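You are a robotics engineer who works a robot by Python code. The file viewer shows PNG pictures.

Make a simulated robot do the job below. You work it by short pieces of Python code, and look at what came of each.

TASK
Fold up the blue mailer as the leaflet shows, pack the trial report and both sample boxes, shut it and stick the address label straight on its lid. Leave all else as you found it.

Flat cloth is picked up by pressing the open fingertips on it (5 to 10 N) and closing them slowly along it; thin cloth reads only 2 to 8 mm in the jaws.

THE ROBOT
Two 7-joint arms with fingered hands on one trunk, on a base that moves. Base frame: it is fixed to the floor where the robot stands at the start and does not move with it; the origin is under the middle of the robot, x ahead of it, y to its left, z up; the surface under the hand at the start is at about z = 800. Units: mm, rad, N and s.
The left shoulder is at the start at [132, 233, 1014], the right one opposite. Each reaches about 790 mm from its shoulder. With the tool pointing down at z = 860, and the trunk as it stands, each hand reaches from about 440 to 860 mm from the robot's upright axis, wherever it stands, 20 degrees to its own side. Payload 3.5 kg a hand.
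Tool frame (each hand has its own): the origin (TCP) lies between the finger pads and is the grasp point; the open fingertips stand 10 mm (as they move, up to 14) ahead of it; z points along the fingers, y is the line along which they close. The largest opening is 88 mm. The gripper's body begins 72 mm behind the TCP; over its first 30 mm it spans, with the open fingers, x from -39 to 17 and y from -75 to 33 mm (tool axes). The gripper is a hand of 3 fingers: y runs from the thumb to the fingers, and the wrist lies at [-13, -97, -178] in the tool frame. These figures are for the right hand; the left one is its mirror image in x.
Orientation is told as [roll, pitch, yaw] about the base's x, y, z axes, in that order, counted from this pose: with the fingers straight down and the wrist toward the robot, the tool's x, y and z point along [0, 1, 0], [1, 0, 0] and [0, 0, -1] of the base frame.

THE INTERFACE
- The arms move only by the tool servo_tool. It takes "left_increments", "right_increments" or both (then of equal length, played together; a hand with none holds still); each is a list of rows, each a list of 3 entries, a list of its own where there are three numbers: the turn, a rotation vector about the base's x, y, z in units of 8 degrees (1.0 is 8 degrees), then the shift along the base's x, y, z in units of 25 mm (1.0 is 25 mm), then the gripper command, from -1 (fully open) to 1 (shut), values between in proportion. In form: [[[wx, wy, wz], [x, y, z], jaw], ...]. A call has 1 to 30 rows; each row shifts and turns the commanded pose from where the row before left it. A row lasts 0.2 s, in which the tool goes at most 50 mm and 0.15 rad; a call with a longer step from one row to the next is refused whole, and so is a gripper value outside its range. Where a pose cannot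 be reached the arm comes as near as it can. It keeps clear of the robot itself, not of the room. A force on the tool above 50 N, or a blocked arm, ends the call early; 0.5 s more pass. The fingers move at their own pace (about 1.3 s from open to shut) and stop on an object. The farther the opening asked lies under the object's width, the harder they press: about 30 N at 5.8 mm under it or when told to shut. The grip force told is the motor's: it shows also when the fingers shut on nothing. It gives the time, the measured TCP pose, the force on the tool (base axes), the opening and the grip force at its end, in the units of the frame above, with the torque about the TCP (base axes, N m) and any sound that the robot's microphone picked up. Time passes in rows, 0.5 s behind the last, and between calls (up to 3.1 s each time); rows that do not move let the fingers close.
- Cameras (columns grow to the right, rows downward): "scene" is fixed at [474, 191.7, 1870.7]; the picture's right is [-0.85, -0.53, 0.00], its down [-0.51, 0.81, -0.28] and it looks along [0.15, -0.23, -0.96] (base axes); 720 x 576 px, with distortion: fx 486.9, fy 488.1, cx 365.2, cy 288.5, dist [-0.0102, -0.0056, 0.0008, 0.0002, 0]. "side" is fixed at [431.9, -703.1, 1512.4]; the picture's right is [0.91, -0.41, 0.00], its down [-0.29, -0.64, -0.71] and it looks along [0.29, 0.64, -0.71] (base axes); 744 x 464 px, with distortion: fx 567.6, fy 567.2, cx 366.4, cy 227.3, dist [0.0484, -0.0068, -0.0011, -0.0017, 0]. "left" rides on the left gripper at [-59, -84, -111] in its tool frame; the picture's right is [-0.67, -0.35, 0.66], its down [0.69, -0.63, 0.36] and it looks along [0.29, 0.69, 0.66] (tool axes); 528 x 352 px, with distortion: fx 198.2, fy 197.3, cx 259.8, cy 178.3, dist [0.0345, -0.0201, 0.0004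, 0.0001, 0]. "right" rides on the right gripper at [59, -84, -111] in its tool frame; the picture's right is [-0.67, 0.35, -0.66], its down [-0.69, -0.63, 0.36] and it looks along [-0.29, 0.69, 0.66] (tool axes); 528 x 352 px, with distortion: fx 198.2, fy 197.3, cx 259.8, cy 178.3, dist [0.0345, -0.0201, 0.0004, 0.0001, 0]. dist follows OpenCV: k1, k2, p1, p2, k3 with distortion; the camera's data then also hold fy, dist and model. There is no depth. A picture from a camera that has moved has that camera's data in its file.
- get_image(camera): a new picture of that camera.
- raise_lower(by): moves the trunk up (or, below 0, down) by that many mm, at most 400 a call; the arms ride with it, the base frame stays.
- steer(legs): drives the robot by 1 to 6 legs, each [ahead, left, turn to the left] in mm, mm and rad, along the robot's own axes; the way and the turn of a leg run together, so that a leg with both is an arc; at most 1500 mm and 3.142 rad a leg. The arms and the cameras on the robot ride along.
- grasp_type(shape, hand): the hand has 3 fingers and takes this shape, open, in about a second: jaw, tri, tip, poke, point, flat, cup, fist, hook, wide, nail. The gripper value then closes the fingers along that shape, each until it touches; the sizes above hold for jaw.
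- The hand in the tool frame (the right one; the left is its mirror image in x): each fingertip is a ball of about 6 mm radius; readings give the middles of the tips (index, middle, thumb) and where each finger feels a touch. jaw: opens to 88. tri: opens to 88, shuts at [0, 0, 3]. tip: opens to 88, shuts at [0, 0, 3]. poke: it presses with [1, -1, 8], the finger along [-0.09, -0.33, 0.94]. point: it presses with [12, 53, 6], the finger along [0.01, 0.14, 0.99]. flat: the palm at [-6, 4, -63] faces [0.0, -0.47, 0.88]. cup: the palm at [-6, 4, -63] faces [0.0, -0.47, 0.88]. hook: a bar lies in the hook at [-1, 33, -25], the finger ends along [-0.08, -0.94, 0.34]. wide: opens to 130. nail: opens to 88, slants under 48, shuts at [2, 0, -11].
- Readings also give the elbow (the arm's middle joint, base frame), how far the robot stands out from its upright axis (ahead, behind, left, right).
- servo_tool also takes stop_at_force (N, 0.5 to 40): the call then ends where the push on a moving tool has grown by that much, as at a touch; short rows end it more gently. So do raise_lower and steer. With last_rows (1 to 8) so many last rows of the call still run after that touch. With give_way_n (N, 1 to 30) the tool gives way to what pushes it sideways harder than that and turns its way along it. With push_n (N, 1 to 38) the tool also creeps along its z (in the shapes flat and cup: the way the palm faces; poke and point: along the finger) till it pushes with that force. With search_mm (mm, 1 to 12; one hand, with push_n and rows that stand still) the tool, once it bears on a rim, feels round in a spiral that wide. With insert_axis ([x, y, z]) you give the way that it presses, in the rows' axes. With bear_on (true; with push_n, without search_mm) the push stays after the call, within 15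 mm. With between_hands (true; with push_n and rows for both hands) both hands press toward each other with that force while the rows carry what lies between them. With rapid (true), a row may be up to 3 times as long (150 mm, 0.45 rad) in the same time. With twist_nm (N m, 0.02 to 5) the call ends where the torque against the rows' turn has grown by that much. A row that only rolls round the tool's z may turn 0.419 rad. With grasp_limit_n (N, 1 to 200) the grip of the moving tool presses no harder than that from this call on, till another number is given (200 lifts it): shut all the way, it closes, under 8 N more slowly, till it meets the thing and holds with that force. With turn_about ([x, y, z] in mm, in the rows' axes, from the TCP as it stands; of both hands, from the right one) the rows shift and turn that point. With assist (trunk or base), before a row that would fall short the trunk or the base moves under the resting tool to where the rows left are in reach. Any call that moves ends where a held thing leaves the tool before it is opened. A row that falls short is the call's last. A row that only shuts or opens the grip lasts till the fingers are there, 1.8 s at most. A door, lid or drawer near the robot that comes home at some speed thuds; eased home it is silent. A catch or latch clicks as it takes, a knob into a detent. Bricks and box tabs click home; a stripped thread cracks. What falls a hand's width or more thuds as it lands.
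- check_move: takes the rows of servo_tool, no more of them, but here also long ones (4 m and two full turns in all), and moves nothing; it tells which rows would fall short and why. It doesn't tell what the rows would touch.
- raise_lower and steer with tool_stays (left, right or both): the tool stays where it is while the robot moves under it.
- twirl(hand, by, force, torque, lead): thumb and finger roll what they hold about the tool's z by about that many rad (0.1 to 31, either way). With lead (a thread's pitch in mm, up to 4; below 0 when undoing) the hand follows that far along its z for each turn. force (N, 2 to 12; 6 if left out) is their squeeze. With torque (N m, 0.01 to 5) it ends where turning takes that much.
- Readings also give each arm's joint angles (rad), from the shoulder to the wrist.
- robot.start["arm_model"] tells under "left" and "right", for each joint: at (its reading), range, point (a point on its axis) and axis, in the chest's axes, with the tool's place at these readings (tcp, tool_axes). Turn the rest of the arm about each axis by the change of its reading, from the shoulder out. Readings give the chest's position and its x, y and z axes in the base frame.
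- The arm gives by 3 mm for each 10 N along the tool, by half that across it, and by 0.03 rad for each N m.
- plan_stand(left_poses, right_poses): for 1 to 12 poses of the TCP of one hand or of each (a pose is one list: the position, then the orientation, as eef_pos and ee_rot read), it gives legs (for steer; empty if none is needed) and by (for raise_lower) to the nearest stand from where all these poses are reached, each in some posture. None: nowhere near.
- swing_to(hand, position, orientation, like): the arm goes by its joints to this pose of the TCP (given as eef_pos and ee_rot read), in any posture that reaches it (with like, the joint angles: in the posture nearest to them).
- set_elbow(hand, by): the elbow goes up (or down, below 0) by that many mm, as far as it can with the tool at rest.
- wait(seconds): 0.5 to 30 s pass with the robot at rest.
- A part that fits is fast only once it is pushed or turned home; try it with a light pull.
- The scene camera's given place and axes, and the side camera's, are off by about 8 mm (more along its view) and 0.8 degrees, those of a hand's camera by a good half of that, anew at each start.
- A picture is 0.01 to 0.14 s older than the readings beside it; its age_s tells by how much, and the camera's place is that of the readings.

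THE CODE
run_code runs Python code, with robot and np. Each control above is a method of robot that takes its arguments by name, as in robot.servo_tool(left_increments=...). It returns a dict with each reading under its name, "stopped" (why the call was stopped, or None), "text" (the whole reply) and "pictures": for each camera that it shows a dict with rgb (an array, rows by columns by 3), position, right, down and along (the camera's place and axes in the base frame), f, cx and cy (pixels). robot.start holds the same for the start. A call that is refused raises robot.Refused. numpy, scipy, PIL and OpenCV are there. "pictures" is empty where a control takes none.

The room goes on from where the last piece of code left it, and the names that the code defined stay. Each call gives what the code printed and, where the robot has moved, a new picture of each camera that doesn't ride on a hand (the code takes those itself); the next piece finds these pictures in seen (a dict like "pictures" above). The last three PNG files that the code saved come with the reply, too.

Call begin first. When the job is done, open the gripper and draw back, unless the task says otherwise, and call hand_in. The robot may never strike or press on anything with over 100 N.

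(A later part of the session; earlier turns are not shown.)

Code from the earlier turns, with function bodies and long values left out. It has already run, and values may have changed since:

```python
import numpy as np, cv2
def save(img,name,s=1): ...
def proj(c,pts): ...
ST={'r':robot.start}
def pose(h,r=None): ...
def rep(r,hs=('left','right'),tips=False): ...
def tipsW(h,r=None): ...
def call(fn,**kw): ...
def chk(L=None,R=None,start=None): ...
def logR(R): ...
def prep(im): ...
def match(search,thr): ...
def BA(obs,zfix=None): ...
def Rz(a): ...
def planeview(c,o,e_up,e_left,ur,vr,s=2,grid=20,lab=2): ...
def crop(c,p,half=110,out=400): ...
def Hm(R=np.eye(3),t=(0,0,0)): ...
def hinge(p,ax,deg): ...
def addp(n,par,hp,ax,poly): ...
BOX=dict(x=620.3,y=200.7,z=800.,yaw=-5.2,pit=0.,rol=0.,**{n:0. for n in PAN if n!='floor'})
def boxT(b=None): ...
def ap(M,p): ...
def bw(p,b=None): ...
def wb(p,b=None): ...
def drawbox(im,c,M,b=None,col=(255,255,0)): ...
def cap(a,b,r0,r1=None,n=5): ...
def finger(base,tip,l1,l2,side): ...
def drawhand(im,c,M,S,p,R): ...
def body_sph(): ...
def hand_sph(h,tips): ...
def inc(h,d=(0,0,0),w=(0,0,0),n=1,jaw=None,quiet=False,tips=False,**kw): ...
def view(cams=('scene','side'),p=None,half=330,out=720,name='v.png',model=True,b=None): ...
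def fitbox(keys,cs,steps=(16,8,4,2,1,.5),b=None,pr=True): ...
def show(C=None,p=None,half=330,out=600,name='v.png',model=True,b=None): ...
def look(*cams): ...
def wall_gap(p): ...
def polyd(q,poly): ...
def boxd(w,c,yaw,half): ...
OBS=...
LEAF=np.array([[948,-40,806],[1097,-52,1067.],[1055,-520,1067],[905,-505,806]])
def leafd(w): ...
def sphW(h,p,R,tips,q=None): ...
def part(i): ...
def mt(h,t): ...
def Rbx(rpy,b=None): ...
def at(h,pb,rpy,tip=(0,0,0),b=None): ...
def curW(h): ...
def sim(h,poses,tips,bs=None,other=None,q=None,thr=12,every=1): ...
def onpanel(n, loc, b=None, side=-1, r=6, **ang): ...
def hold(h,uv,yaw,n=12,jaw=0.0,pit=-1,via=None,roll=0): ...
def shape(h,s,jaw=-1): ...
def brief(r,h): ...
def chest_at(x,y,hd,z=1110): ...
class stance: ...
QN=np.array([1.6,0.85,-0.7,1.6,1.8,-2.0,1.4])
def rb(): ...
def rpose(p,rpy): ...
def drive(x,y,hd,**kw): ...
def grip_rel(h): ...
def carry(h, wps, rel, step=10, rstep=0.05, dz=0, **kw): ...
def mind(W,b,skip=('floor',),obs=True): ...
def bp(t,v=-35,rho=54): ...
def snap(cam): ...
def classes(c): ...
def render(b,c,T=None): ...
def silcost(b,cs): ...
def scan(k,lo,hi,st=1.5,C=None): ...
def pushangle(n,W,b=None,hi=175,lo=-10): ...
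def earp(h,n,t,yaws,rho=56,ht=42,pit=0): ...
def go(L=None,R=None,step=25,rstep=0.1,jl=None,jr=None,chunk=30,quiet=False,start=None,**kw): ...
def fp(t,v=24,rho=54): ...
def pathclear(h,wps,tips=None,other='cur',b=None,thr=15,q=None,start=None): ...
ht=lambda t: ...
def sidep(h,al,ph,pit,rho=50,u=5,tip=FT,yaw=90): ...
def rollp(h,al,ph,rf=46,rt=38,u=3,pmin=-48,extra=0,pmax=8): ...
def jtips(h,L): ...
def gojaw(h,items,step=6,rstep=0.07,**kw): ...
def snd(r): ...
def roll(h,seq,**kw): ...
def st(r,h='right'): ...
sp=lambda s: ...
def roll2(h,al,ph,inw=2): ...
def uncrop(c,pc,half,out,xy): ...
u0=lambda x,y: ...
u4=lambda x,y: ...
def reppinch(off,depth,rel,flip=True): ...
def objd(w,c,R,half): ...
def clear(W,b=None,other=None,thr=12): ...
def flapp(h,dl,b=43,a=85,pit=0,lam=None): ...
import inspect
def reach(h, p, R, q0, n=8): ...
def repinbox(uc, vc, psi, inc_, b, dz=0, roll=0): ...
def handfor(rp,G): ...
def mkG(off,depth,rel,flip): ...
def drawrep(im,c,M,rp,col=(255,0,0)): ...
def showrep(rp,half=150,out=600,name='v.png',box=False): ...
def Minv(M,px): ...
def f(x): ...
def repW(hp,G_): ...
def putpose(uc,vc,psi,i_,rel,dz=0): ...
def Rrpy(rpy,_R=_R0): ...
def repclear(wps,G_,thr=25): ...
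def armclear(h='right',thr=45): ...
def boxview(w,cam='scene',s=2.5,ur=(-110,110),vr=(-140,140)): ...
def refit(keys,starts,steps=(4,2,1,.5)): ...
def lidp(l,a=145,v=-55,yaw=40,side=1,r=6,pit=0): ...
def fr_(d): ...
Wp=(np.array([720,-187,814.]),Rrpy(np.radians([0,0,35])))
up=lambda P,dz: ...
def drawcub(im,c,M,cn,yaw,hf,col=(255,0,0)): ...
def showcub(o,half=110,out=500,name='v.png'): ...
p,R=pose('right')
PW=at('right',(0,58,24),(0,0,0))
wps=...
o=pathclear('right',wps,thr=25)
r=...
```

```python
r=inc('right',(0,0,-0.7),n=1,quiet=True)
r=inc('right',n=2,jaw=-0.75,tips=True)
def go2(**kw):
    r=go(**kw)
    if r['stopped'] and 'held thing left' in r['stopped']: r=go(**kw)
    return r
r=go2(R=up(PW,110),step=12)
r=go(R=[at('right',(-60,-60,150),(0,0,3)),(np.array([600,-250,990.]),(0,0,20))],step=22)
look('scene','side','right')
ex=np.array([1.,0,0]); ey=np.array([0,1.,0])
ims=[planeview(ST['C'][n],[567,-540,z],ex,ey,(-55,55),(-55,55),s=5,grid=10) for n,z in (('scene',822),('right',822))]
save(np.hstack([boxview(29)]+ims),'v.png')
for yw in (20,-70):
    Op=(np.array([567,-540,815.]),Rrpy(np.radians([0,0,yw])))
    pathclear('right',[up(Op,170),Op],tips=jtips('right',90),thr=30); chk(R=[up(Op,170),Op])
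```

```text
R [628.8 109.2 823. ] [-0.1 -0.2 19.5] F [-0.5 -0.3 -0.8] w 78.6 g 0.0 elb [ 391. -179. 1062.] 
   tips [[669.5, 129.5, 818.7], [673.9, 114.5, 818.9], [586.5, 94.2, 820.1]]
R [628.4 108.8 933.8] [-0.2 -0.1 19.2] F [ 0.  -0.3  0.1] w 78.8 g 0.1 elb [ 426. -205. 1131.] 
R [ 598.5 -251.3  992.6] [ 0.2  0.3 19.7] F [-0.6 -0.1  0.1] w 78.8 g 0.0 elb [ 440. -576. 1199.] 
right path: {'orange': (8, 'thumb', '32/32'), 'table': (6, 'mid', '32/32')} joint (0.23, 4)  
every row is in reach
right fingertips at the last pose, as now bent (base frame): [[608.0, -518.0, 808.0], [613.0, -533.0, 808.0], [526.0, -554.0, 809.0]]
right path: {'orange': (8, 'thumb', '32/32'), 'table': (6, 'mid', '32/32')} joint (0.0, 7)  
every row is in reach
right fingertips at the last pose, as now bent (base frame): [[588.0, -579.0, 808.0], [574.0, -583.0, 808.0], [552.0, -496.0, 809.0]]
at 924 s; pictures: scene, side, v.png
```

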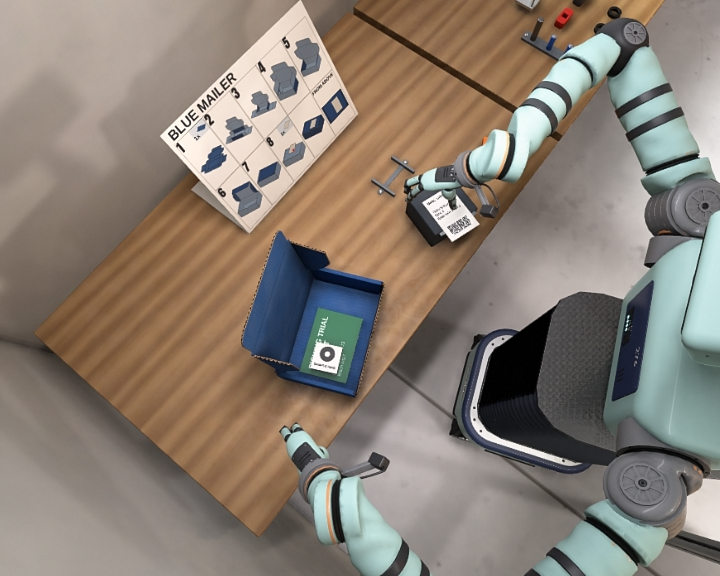

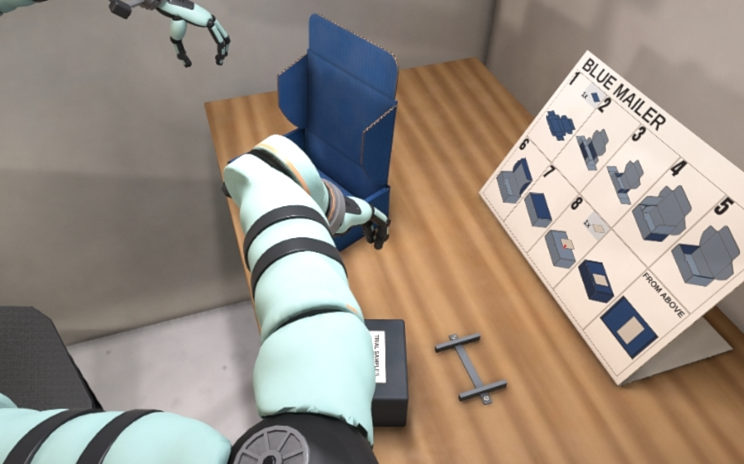

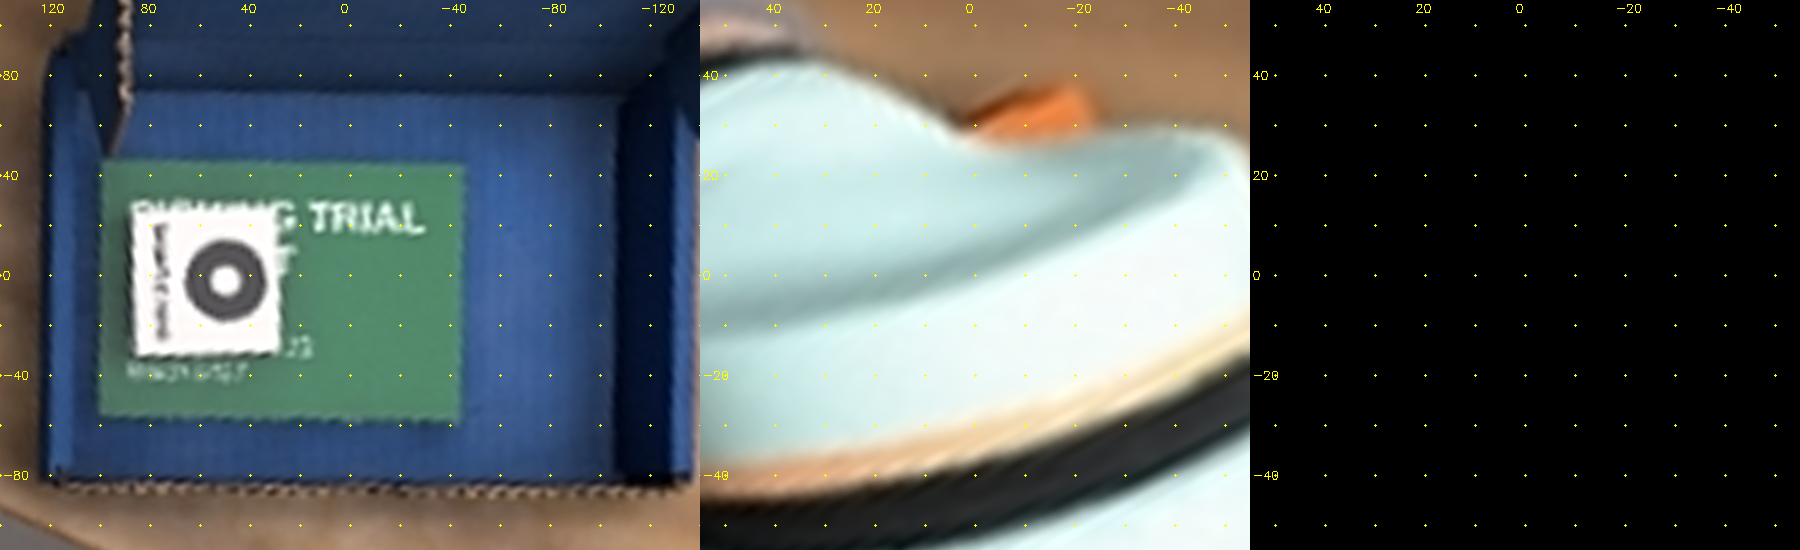

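```python
Op=(np.array([567,-540,815.]),Rrpy(np.radians([0,0,20])))
r=go(R=[up(Op,170),up(Op,75)],jr=-0.95,step=22); print(r['right_joint angles'],armclear(thr=40))
look('scene','right')
ims=[planeview(ST['C'][n],[567,-540,z],ex,ey,(-55,55),(-55,55),s=5,grid=10) for n,z in (('scene',822),('right',822))]
save(np.hstack(ims),'a.png'); showcub((np.array([567,-540,811.]),20,np.array([29,29,11])))
```

```text
R [ 567.9 -539.   887.1] [ 0.2  0.2 20.3] F [ 0.   0.6 -1.5] w 82.6 g 0.0 elb [ 254. -689. 1215.] 
[1.393, 2.091, -1.702, 2.136, 1.503, -0.464, 0.553] {}
at 928 s; pictures: scene, side, a.png, v.png
```

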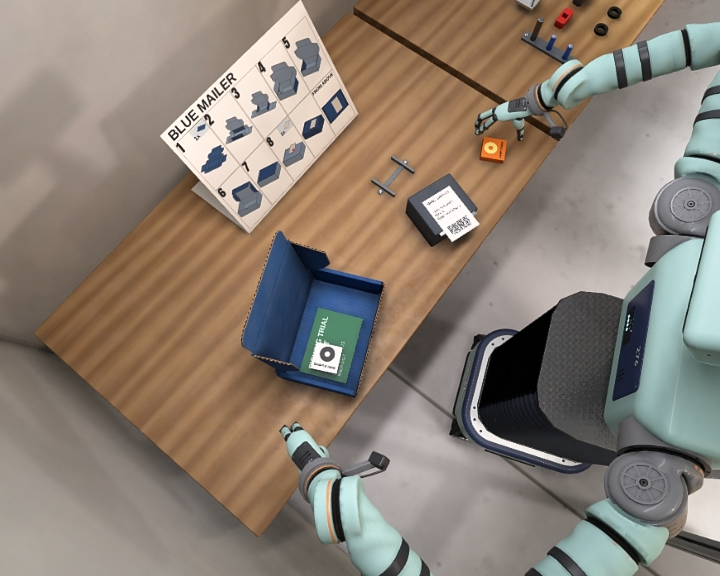

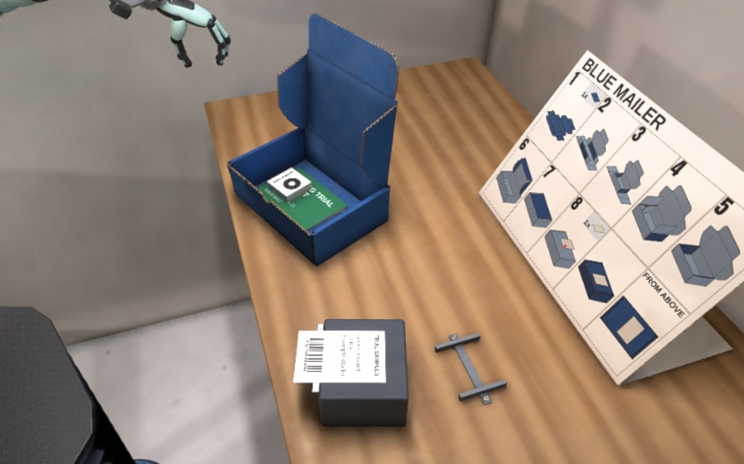

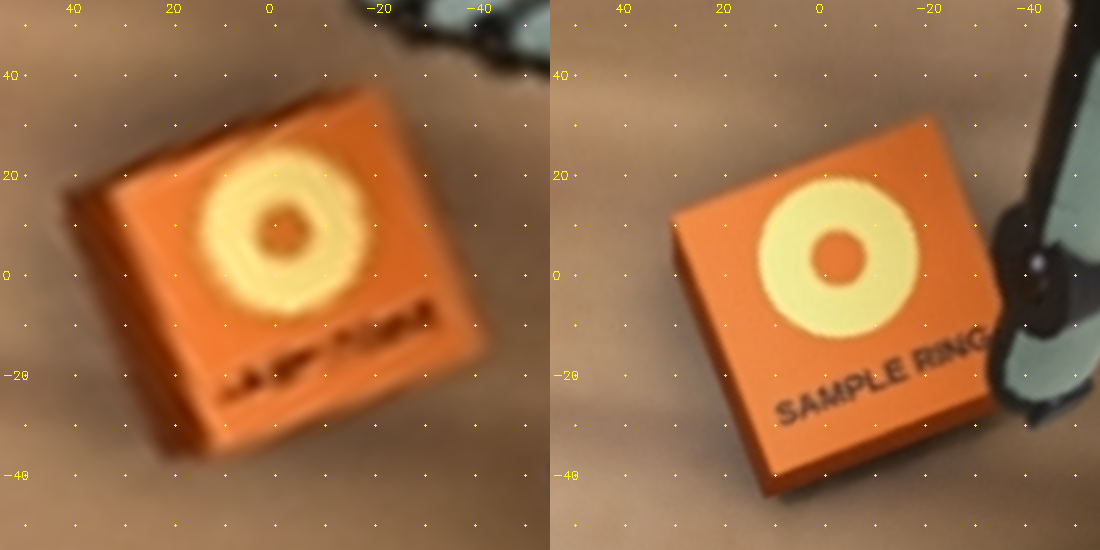

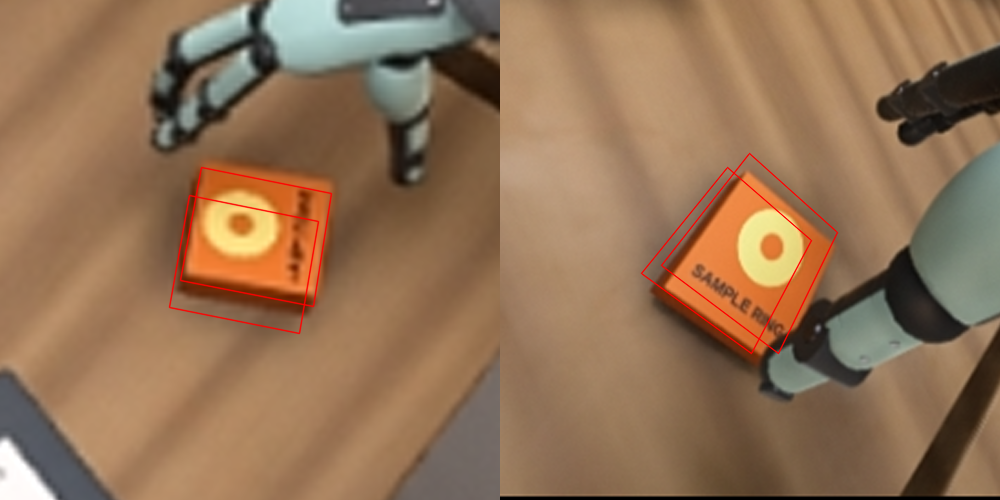

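```python
Op=(np.array([566,-548,812.]),Rrpy(np.radians([0,0,20.5])))
OBS['orange']=(np.array([566,-548,808.]),20.5,np.array([28.5,28.5,8]))
r=go(R=up(Op,30),step=12,quiet=True)
look('scene','right'); showcub(OBS['orange'],name='a.png')
r=go(R=Op,step=6,stop_at_force=4); print(((tipsW('right')-OBS['orange'][0])@Rz(20.5)).round(1))
r=inc('right',n=2,jaw=1,grasp_limit_n=20,tips=True)
if 48<r['right_grip_width']<62:
    r=inc('right',(0,0,30),n=5,tips=True)
    r=inc('right',n=3,quiet=True); print(brief(r,'right'))
look('scene','right'); p,R=pose('right'); showcub((p+[0,0,-4],20.5,np.array([28.5,28.5,8])))
```

```text
R [ 567.8 -547.3  813.8] [ 0.  -0.1 20.7] F [-0.9  0.2  0.5] w 82.6 g 0.1 elb [ 292. -685. 1196.] 
[[ 51.6   5.5   3.2]
 [ 50.8  -9.1   1.5]
 [-47.5  -0.1   4.1]]
R [ 566.  -547.5  813.5] [ 0.   0.  20.7] F [-0.3 -0.2  0. ] w 52.6 g 19.9 elb [ 292. -685. 1196.] 
   tips [[595.1, -530.7, 811.0], [600.9, -545.8, 810.3], [536.6, -558.5, 811.2]]
  > right_touch: [[4.9, 30.1, 3.6], [-9.9, 30.0, 3.8], [-0.1, -28.3, 2.5]]
R [ 566.7 -547.3  843.8] [ 0.  -0.2 20.9] F [ 0.7  0.1 -1.2] w 49.6 g 20.1 elb [ 271. -686. 1202.] 
   tips [[594.9, -532.3, 840.1], [599.9, -544.3, 839.5], [537.3, -558.4, 841.4]]
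  > right_touch: [[5.1, 29.2, 4.5], [-8.8, 29.4, 4.4], [-0.9, -29.0, 2.8]]
F [-1.4  0.3 -1.8]  [[5.5, 29.4, 4.1], [-9.1, 29.1, 4.0], [-0.2, -28.5, 3.0]]
at 936 s; pictures: scene, side, a.png, v.png
```

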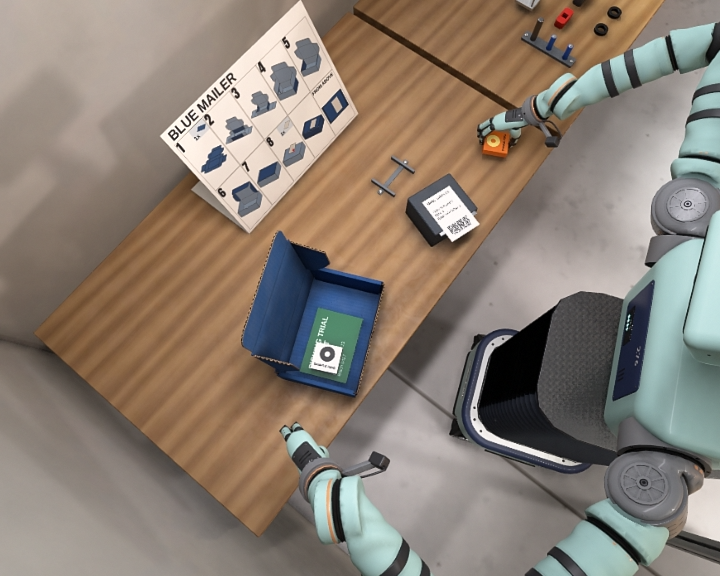

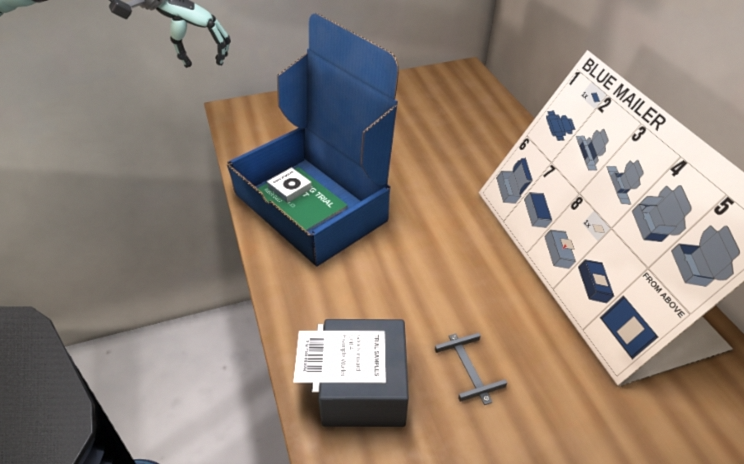

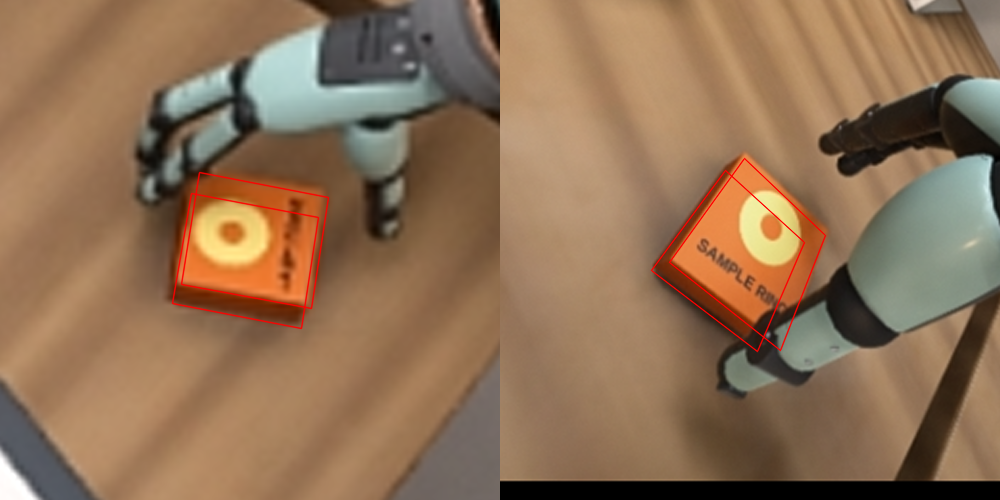

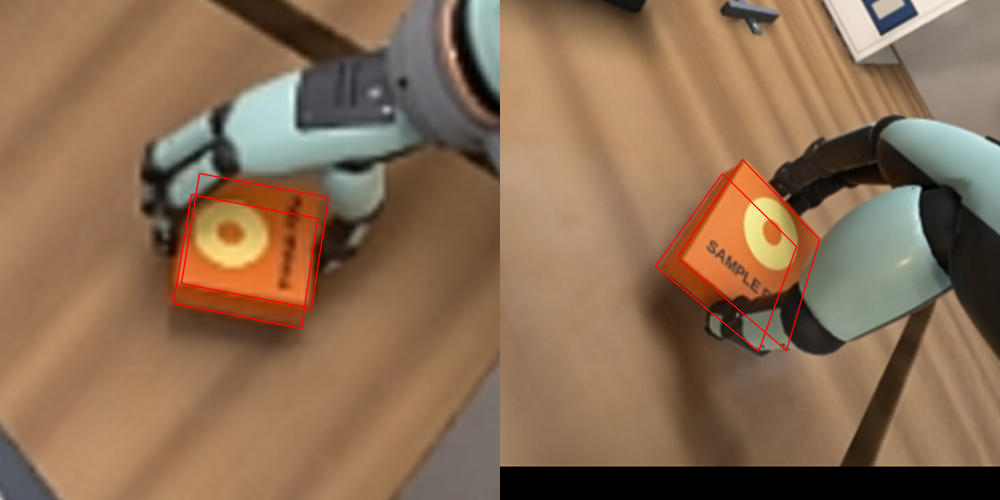

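```python
OBS.pop('orange',None)
PO=at('right',(0,-12,23.5),(0,0,0))
wps=[(np.array([575,-540,945.]),Op[1]),(np.array([620,-330,950.]),Op[1]),at('right',(-62,-175,140),(0,0,5)),at('right',(-58,-70,132),(0,0,0)),at('right',(-15,-15,125),(0,0,0)),up(PO,70),up(PO,14)]
o=pathclear('right',wps,thr=25); chk(R=wps)
if min([v[0] for v in o.values()]+[99])>10:
    r=go(R=wps,step=18,grasp_limit_n=24); print(brief(r,'right'),armclear(thr=30))
    if not r['bad']:
        r=inc('right',(0,0,-20),n=10,stop_at_force=3); print(wb(pose('right')[0]).round(1))
look('scene','right'); show(half=200)
```

```text
right path: {'Dr': (24, 'mid', '42/56'), 'lid': (23, 'mid', '55/56'), 'B': (22, 'mid', '56/56'), 'floor': (24, 'mid', '56/56')} joint (0.3, 4)  
every row is in reach
right fingertips at the last pose, as now bent (base frame): [[680.0, 58.0, 833.0], [685.0, 45.0, 833.0], [621.0, 32.0, 834.0]]
R [651.9  42.7 837. ] [-0.2  0.1 19.3] F [-0.8  0.7 -1.5] w 47.1 g 24.1 elb [ 468. -264. 1093.] 
  > right_touch: [[5.8, 30.1, 3.7], [-9.5, 29.7, 2.6], [0.2, -28.2, 2.9]]
F [-0.5  0.9 -1.5]  [[5.8, 30.1, 3.7], [-9.5, 29.7, 2.6], [0.2, -28.2, 2.9]] {'floor': 'idx24', 'B': 'mid20', 'lid': 'mid23', 'table': 'idx27'}
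R [651.5  41.2 823.2] [-0.2  0.1 19.3] F [ 0.2 -0.1  1. ] w 47.1 g 24.2 elb [ 463. -264. 1084.] 
STOPPED: stopped in row 10 (right hand): the force on the tool changed by as much as was asked; the commanded pose now lies on the row's line, as far along as the tool got
  > right_touch: [[6.0, 30.2, 4.3], [-9.4, 29.7, 2.4], [-0.7, -27.6, 1.9]]
[  0.2 -13.6  23.2]
at 949 s; pictures: scene, side, v.png
```

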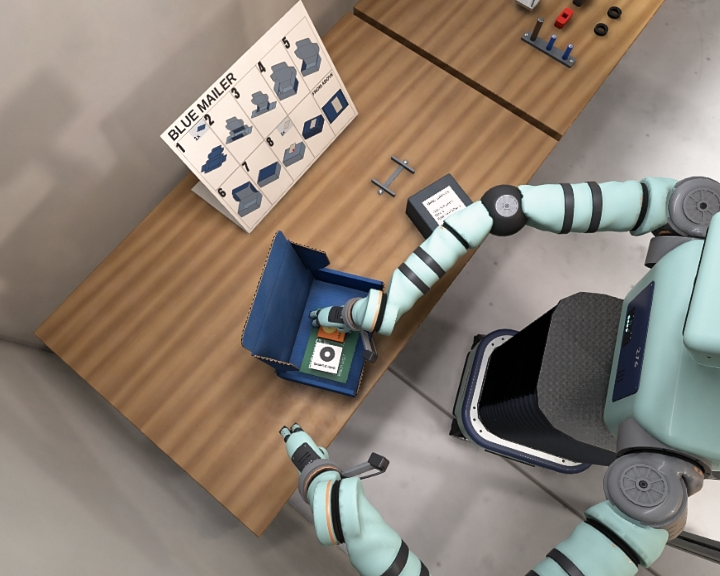

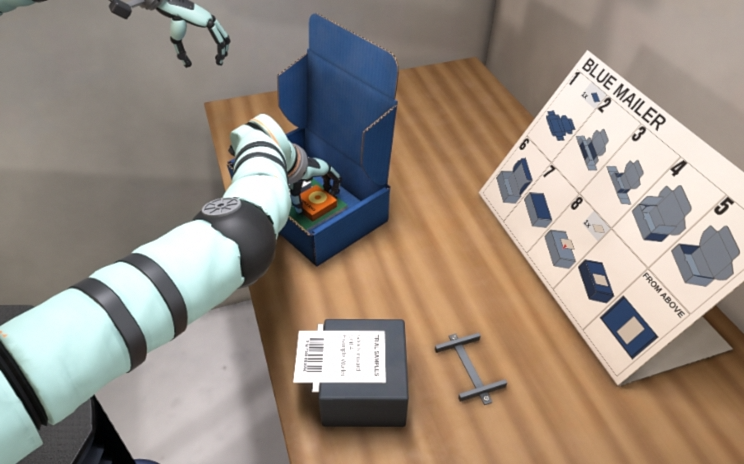

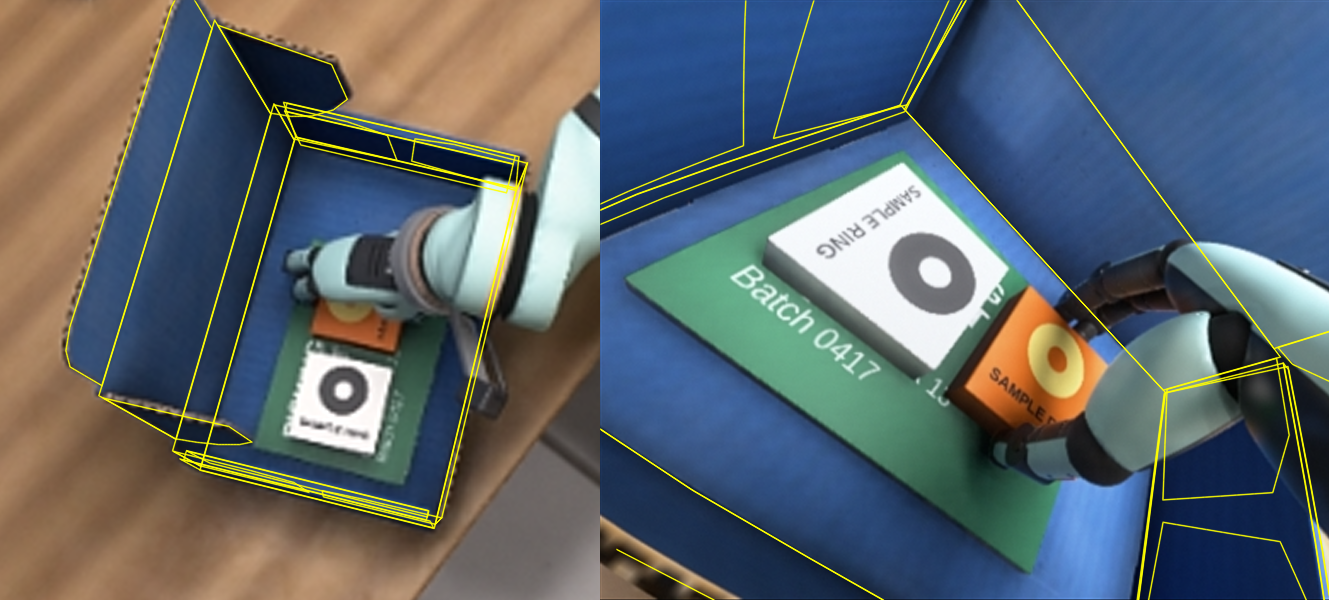

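```python
r=inc('right',n=2,jaw=-0.75,tips=True)
r=go2(R=up(PO,115),step=12)
r=go(R=[at('right',(-70,-60,170),(0,0,0)),(np.array([560,-200,1040.]),(0,-10,0))],step=22)
look('scene','side','right'); refit(['x','y','yaw','lid'],[{}])
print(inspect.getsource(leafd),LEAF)
c=ST['C']['side']; im=cv2.resize(c['rgb'][130:400,470:744],None,fx=3.5,fy=3.5,interpolation=cv2.INTER_CUBIC)
c=ST['C']['scene']; im2=cv2.resize(c['rgb'][0:270,150:424],None,fx=3.5,fy=3.5,interpolation=cv2.INTER_CUBIC)
save(np.hstack([im,im2]),'a.png'); save(boxview(29),'v.png')
```

```text
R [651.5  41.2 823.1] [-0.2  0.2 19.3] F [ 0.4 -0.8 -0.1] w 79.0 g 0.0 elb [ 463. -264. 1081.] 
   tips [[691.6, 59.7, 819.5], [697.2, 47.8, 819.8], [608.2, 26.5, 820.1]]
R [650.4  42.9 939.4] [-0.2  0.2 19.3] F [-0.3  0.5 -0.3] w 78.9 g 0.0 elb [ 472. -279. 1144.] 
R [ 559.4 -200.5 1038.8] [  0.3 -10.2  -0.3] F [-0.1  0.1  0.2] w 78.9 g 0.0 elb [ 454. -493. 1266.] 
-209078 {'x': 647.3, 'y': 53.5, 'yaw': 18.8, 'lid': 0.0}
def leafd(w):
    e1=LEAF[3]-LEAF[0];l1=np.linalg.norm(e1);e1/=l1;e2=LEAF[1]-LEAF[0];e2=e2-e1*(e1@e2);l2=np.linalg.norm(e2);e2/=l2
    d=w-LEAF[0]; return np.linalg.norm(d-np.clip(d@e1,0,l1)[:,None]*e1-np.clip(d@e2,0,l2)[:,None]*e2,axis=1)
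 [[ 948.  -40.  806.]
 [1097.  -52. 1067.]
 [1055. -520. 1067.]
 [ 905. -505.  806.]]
at 957 s; pictures: scene, side, a.png, v.png
```

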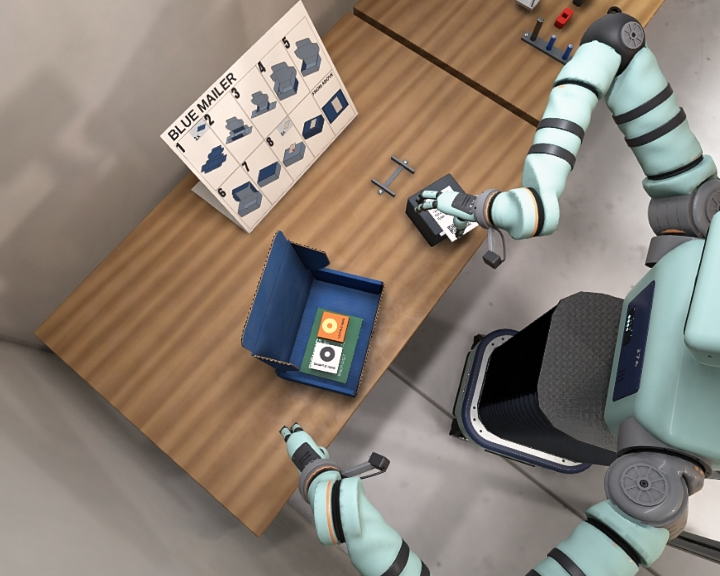

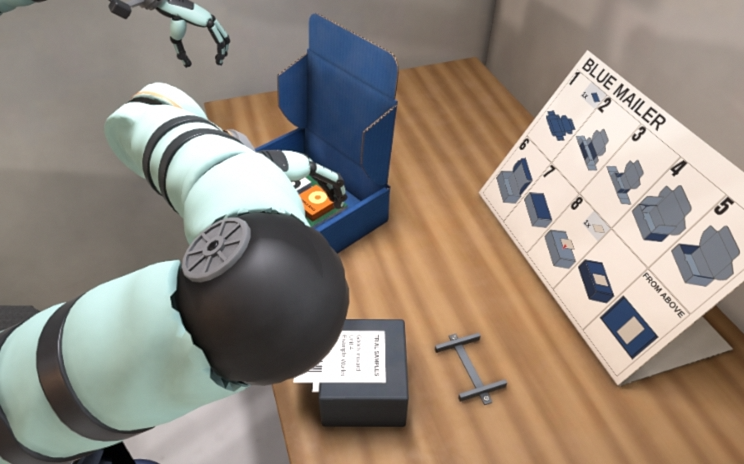

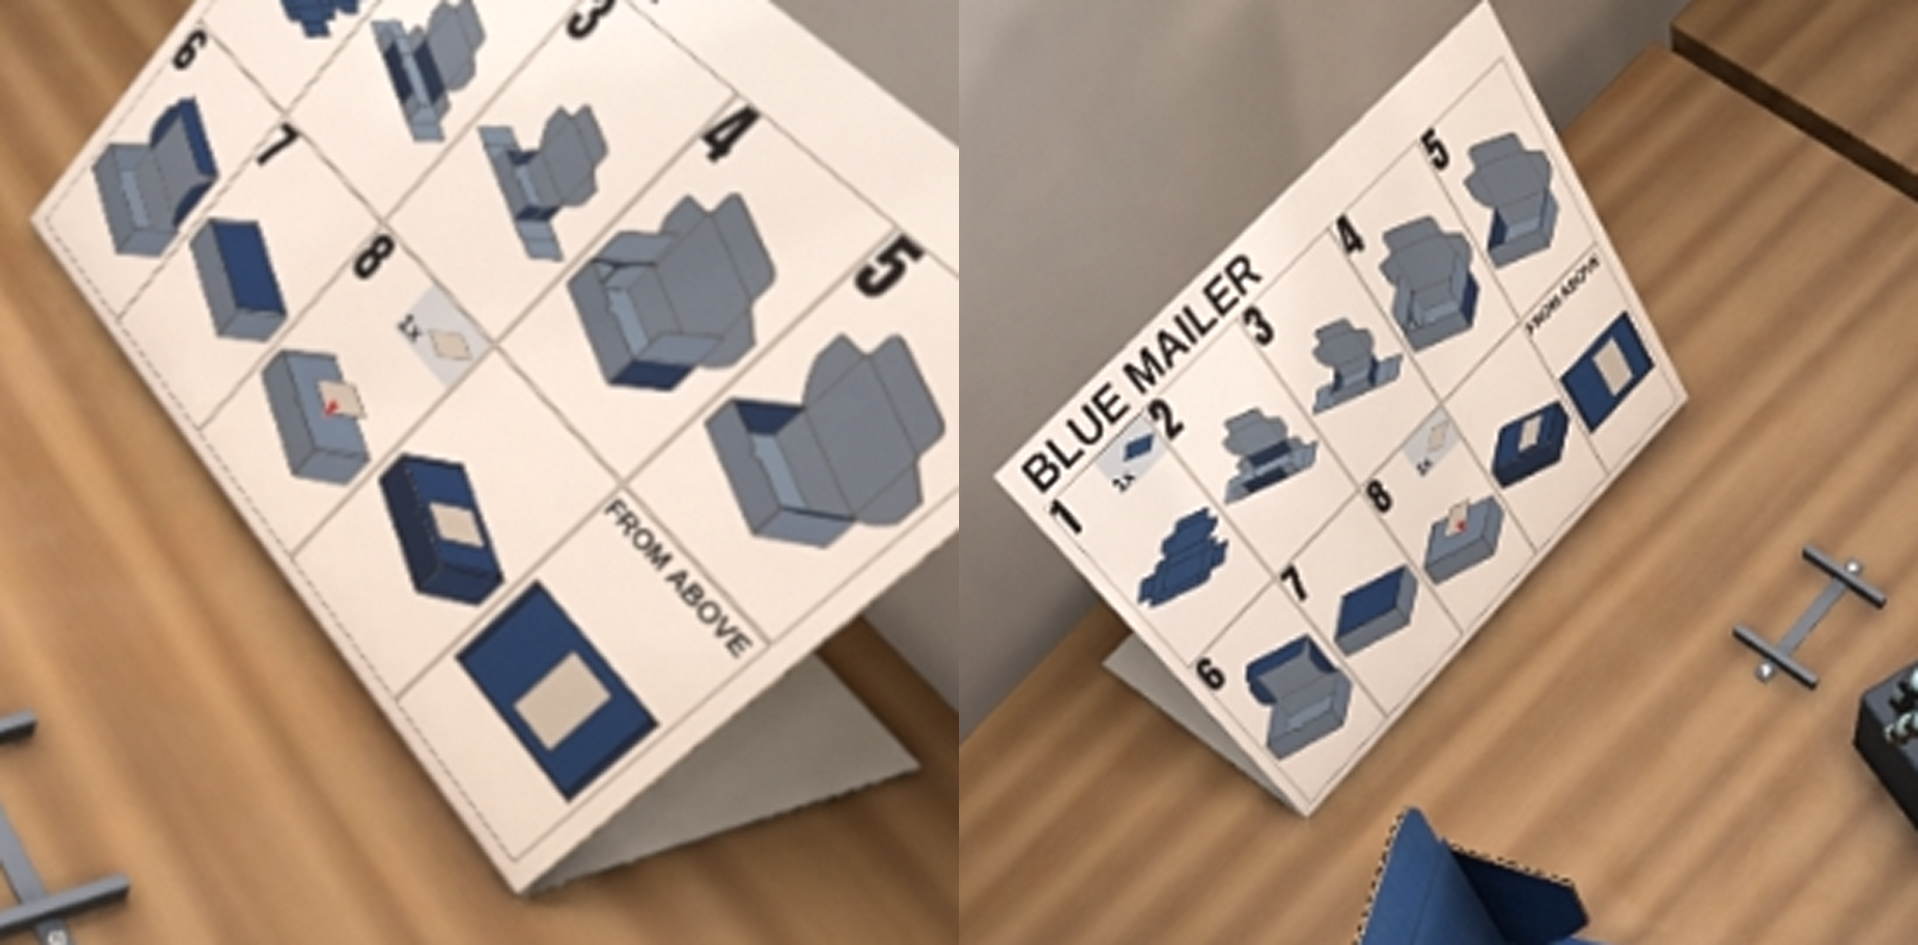

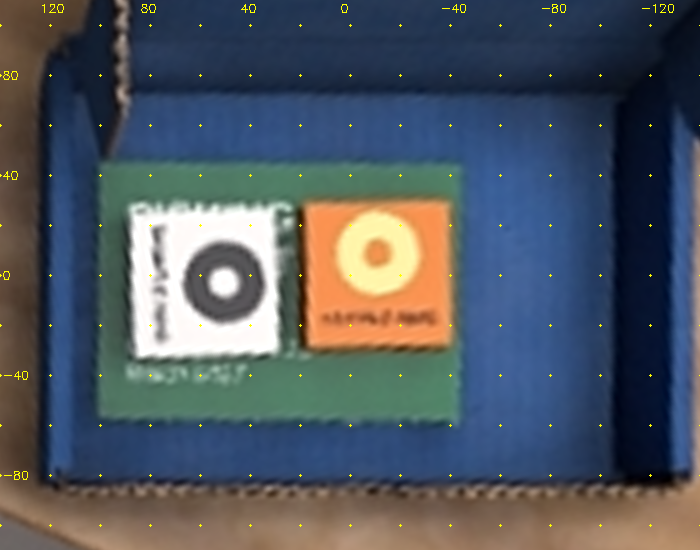

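```python
def tuckp(l,t,lead,b=50,v=-20,h='right',yaw=0):
    pt=onpanel('tuck',(313.5+b,v),side=0,r=0,lid=l,tuck=t)
    return at(h,pt,(0,-(l-(90-BOX['B'])+t+lead),yaw),(0,0,2.8))
def cgrip(l,t,c=35,b=45,v=20,b_=None):
    # finger balls on the lid's outer face c behind the crease, thumb ball on the tuck's outer face b past it
    f_=onpanel('lid',(313.5-c,v),b=b_,lid=l,tuck=t); t_=onpanel('tuck',(313.5+b,v),b=b_,lid=l,tuck=t)
    d=f_-t_; L=np.linalg.norm(d); pit=-np.degrees(np.arctan2(d[2],d[0]))
    return at('right',(f_+t_)/2,(0,pit,0),(0,0,2.8),b=b_),L,pit
for l,t in ((45,72),(55,80),(62,92),(68,100),(75,100)): 
    P,L,pit=cgrip(l,t); print(l,t,wb(P[0]).round(),round(L),round(pit),'tip',onpanel('tuck',(382.5,0),side=0,r=0,lid=l,tuck=t).round())
BS=lambda yaw=-75,roll=0,v=55,u=93,w=35: at('left',(u,v,w),(roll,0,yaw),(0,0,3))
for roll in (-20,-10,10,20): print(roll,clear(sphW('left',*BS(roll=roll),jtips('left',13)),dict(BOX,lid=50,tuck=72),None,20))
for S_ in [(58,-203,15,1110),(40,-120,15,1110),(70,-110,15,1110),(70,-110,15,1200),(70,-70,10,1150)]:
    with stance(*S_):
        out=[]; q=QN.copy()
        for P in [tuckp(0,0,15),tuckp(0,50,5),tuckp(0,105,-15),at('right',(65,20,205),(0,0,0)),cgrip(68,100)[0]]:
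            q,e,pts,m=reach('right',*P,q,12); out.append('%s j%d:%.2f z%d'%('FAIL' if e>3e-3 else 'ok',m.argmin()+1,m.min(),pts[3][2]))
        q,e,pts,m=reach('left',*BS(roll=-15),QN.copy(),16); out.append('L %s j%d:%.2f gap%d'%('FAIL' if e>3e-3 else 'ok',m.argmin()+1,m.min(),wall_gap(pts[3])))
        print(S_,out)
```

```text
45 72 [-23.  20. 183.] 74 9 tip [-79.   0. 170.]
55 80 [-39.  20. 159.] 71 -6 tip [-87.   0. 132.]
62 92 [-45.  20. 140.] 67 -20 tip [-81.   0. 101.]
68 100 [-48.  20. 124.] 63 -30 tip [-74.  -0.  80.]
75 100 [-53.  20. 107.] 63 -37 tip [-73.   0.  61.]
-20 {'B': 'idx-1', 'lid': 'thumb1'}
-10 {'B': 'thumb-6', 'lid': 'thumb-6', 'Dl': 'cam9'}
10 {'B': 'thumb-8', 'lid': 'thumb-11', 'Dl': 'cam-11'}
20 {'B': 'idx-7', 'lid': 'thumb-14', 'tuck': 'wrist6', 'Dl': 'cam-15'}
(58, -203, 15, 1110) ['FAIL j4:0.00 z1170', 'ok j2:0.77 z1096', 'ok j7:0.49 z1020', 'FAIL j2:0.39 z1159', 'ok j2:0.61 z1003', 'L FAIL j4:0.40 gap387']
(40, -120, 15, 1110) ['ok j4:0.70 z1152', 'ok j4:0.92 z1058', 'ok j7:0.64 z985', 'ok j2:0.62 z1113', 'ok j4:0.69 z983', 'L FAIL j4:0.40 gap344']
(70, -110, 15, 1110) ['ok j2:0.82 z1138', 'ok j4:0.77 z1056', 'ok j7:0.66 z987', 'ok j2:0.69 z1094', 'ok j4:0.57 z977', 'L FAIL j4:0.00 gap359']
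(70, -110, 15, 1200) ['ok j2:0.70 z1191', 'ok j2:0.88 z1099', 'ok j7:0.42 z1033', 'ok j2:0.55 z1156', 'ok j2:0.76 z1027', 'L FAIL j4:0.00 gap365']
(70, -70, 10, 1150) ['ok j2:0.75 z1158', 'ok j4:0.83 z1064', 'ok j7:0.60 z993', 'ok j2:0.62 z1113', 'ok j4:0.63 z987', 'L FAIL j4:0.00 gap335']
at 957 s; pictures: none, as the robot has not moved
```

```python
r=call('set_elbow',hand='right',by=-130); rep(r,('right',))
r=go(L=(np.array([590,290,1000.]),(0,0,5)),chunk=6)
r=drive(55,-115,15,tool_stays='both'); print(r['chest position'],r['left_joint angles'],r['right_joint angles'])
P=tuckp(0,0,12); 
wps=[at('right',(0,-60,330),(0,-10,0)),(P[0]+[0,0,50],P[1]),P]
pathclear('right',wps,tips=jtips('right',50),thr=25)
seq=[tuckp(0,t,ld) for t,ld in ((0,12),(20,18),(40,12),(60,2),(80,-8),(105,-20))]
q,_=sim('right',seq,jtips('right',15),bs=[dict(tuck=t) for t in (0,20,40,60,80,105)],other=curW('left'),thr=20)
chk(R=wps+seq);
```

```text
R [ 562.2 -200.5 1037.6] [  0.3 -10.1  -0.4] F [-0.5 -0.3  0.2] w 78.9 g 0.0 elb [ 494. -491. 1144.] 
L [588.1 289.8 999.7] [-0.2 -0.1  5. ] F [-0.1 -0.3  0.6] w 39.5 g 0.0 elb [ 207.  318. 1116.] gap 240
[49.9, -113.0, 0.258] [681.0, 250.0, 519.0, 535.0]
L [ 589.7  287.2 1000.4] [-0.2 -0.1  5. ] F [ 0.   1.4 -0.9] w 39.5 g 0.1 elb [ 227.  395. 1115.] gap 163
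R [ 561.6 -202.9 1038.5] [  0.3 -10.3  -0.2] F [-0.2  0.5  0.3] w 78.9 g 0.0 elb [ 444. -492. 1118.] 
[80.8, -107.0, 1114.2] [1.351, 1.159, -0.843, 1.62, 1.63, -1.482, 1.014] [1.295, 1.232, -0.675, 2.395, 1.834, -2.356, 2.374]
right path: {'tuck': (15, 'idx', '28/29')} joint (0.12, 4)  
0 [ 751.   68. 1086.]  j2:0.67 elb [ 478. -191. 1140.] {'tuck': 'idx-1'}
1 [ 734.   62. 1084.]  j2:0.84 elb [ 495. -262. 1066.] {'tuck': 'idx-1'}
2 [ 718.   57. 1076.]  j2:0.89 elb [ 491. -287. 1033.] {'tuck': 'idx-1'}
3 [ 706.   53. 1063.]  j4:0.83 elb [ 483. -301. 1008.] {'tuck': 'idx-1'}
4 [ 699.   50. 1047.]  j4:0.84 elb [ 474. -309.  985.] {'tuck': 'idx-1'}
5 [ 699.   50. 1025.]  j2:0.85 elb [ 461. -305.  961.] {'tuck': 'thumb-1'}
every row is in reach
right fingertips at the last pose, as now bent (base frame): [[706.0, 60.0, 1067.0], [711.0, 46.0, 1068.0], [693.0, 50.0, 978.0]]
at 962 s; pictures: scene, side
```

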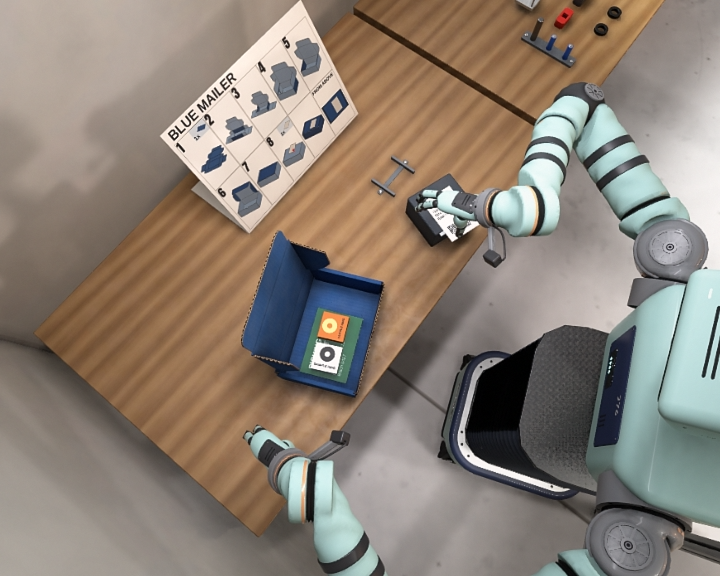

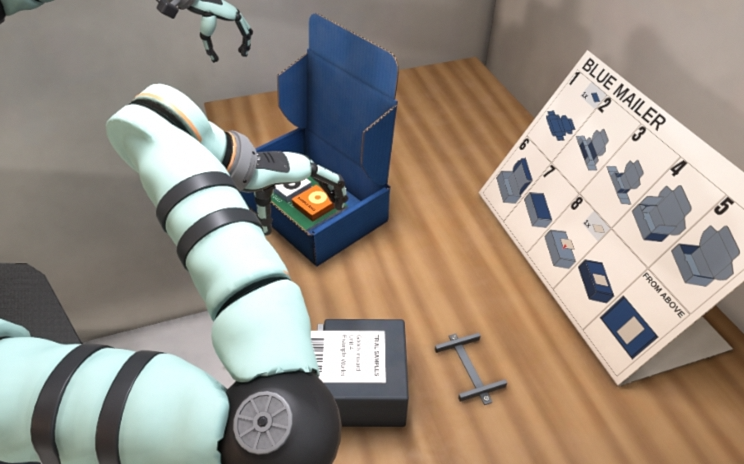

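```python
P=tuckp(0,0,12,b=46)
wps=[at('right',(0,-60,335),(0,-10,0)),(P[0]+[0,0,55],P[1])]
r=go(R=wps,jr=0.1,step=22)
look('scene','side','right'); refit(['lid','tuck'],[{}]); 
P=tuckp(BOX['lid'],BOX['tuck'],12,b=46)
r=go(R=P,step=8,stop_at_force=2.5); print(np.round([wb(t) for t in tipsW('right')]),onpanel('tuck',(359.5,0),side=0,r=0).round())
look('scene','side','right'); show(half=270,p=bw([60,0,150]))
```

```text
R [ 749.5   68.8 1134.9] [-0.1 -7.6 18.8] F [ 0.3 -0.2 -0.9] w 38.4 g 0.1 elb [ 460. -180. 1188.] 
-275016 {'lid': 0.0, 'tuck': -1.0}
R [ 749.9   68.5 1084.9] [ 0.1 -6.4 18.7] F [-0.6  0.3  0.7] w 38.4 g 0.1 elb [ 470. -193. 1151.] 
[[128. -14. 285.]
 [126. -28. 285.]
 [ 76. -20. 279.]] [104.   0. 279.]
at 969 s; pictures: scene, side, v.png
```

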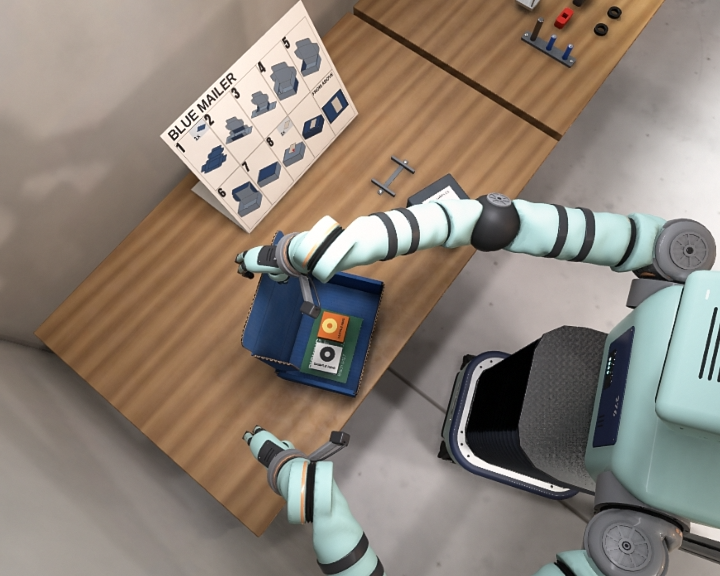

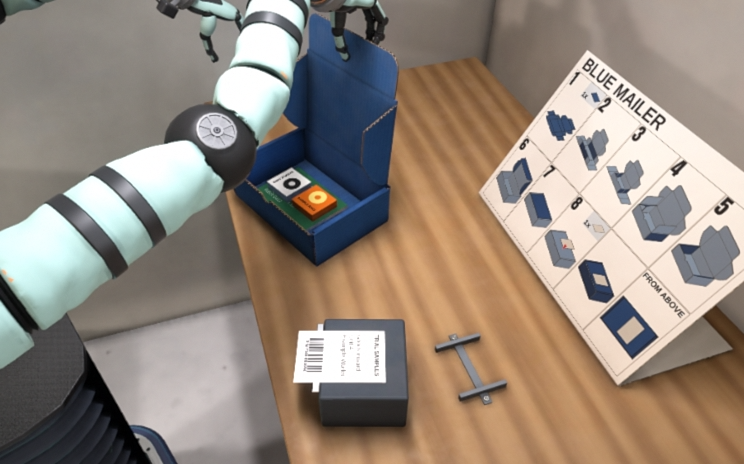

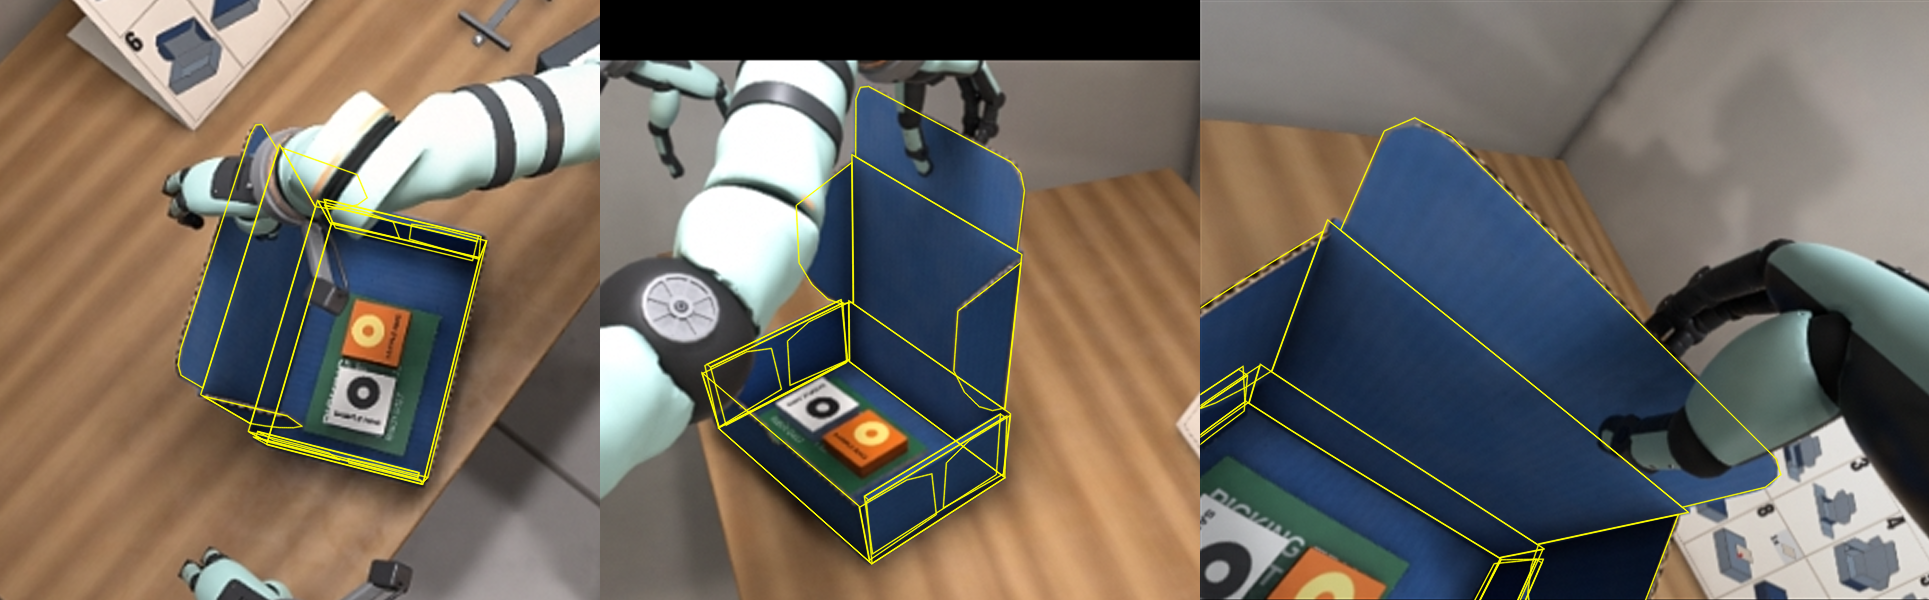

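```python
r=inc('right',n=2,jaw=1,grasp_limit_n=40,tips=True)
BT=48
for t,ld in ((10,20),(22,22),(35,20)):
    r=go(R=tuckp(2,t,ld,b=BT),step=5,rstep=0.05,quiet=True); print(t,brief(r,'right'),r['right_grip_width'],np.round(r['right_elbow']))
    if r['bad'] or np.linalg.norm(r['right_force'])>9: break
BOX.update(lid=2,tuck=35); look('scene','side','right','left'); refit(['lid','tuck',('lid','-tuck')],[{},{'lid':6,'tuck':-25}]); show(half=270,p=bw([60,0,150]))
```

```text
R [ 751.4   68.8 1083.6] [ 0.1 -6.4 18.7] F [-0.7 -0.4 -0.2] w 0.1 g 29.8 elb [ 476. -189. 1154.] 
   tips [[754.8, 74.4, 1080.8], [760.0, 62.9, 1080.5], [748.4, 67.5, 1080.6]]
  > right_touch: [[5.7, 2.8, 2.0], [-8.1, 1.8, 2.9], [1.3, -1.4, 2.9]]
10 F [-0.7 -0.6  2.3]  [[4.7, 3.4, 2.4], [-9.7, 3.7, 3.4], [0.3, -0.1, 2.7]] 0.1 [ 492. -261. 1091.]
22 F [-1.   0.5 -0.1]  [[4.9, 2.9, 1.7], [-10.5, 3.1, 4.0], [-0.6, -0.9, 3.6]] 0.1 [ 490. -281. 1061.]
35 F [-0.4  0.   1.6]  [[4.9, 2.7, 2.4], [-9.9, 2.8, 3.5], [0.0, -1.9, 3.3]] 0.1 [ 489. -295. 1037.]
-291631 {'lid': 3.0, 'tuck': 29.0}
-291794 {'lid': 3.5, 'tuck': 27.0}
at 978 s; pictures: scene, side, v.png
```

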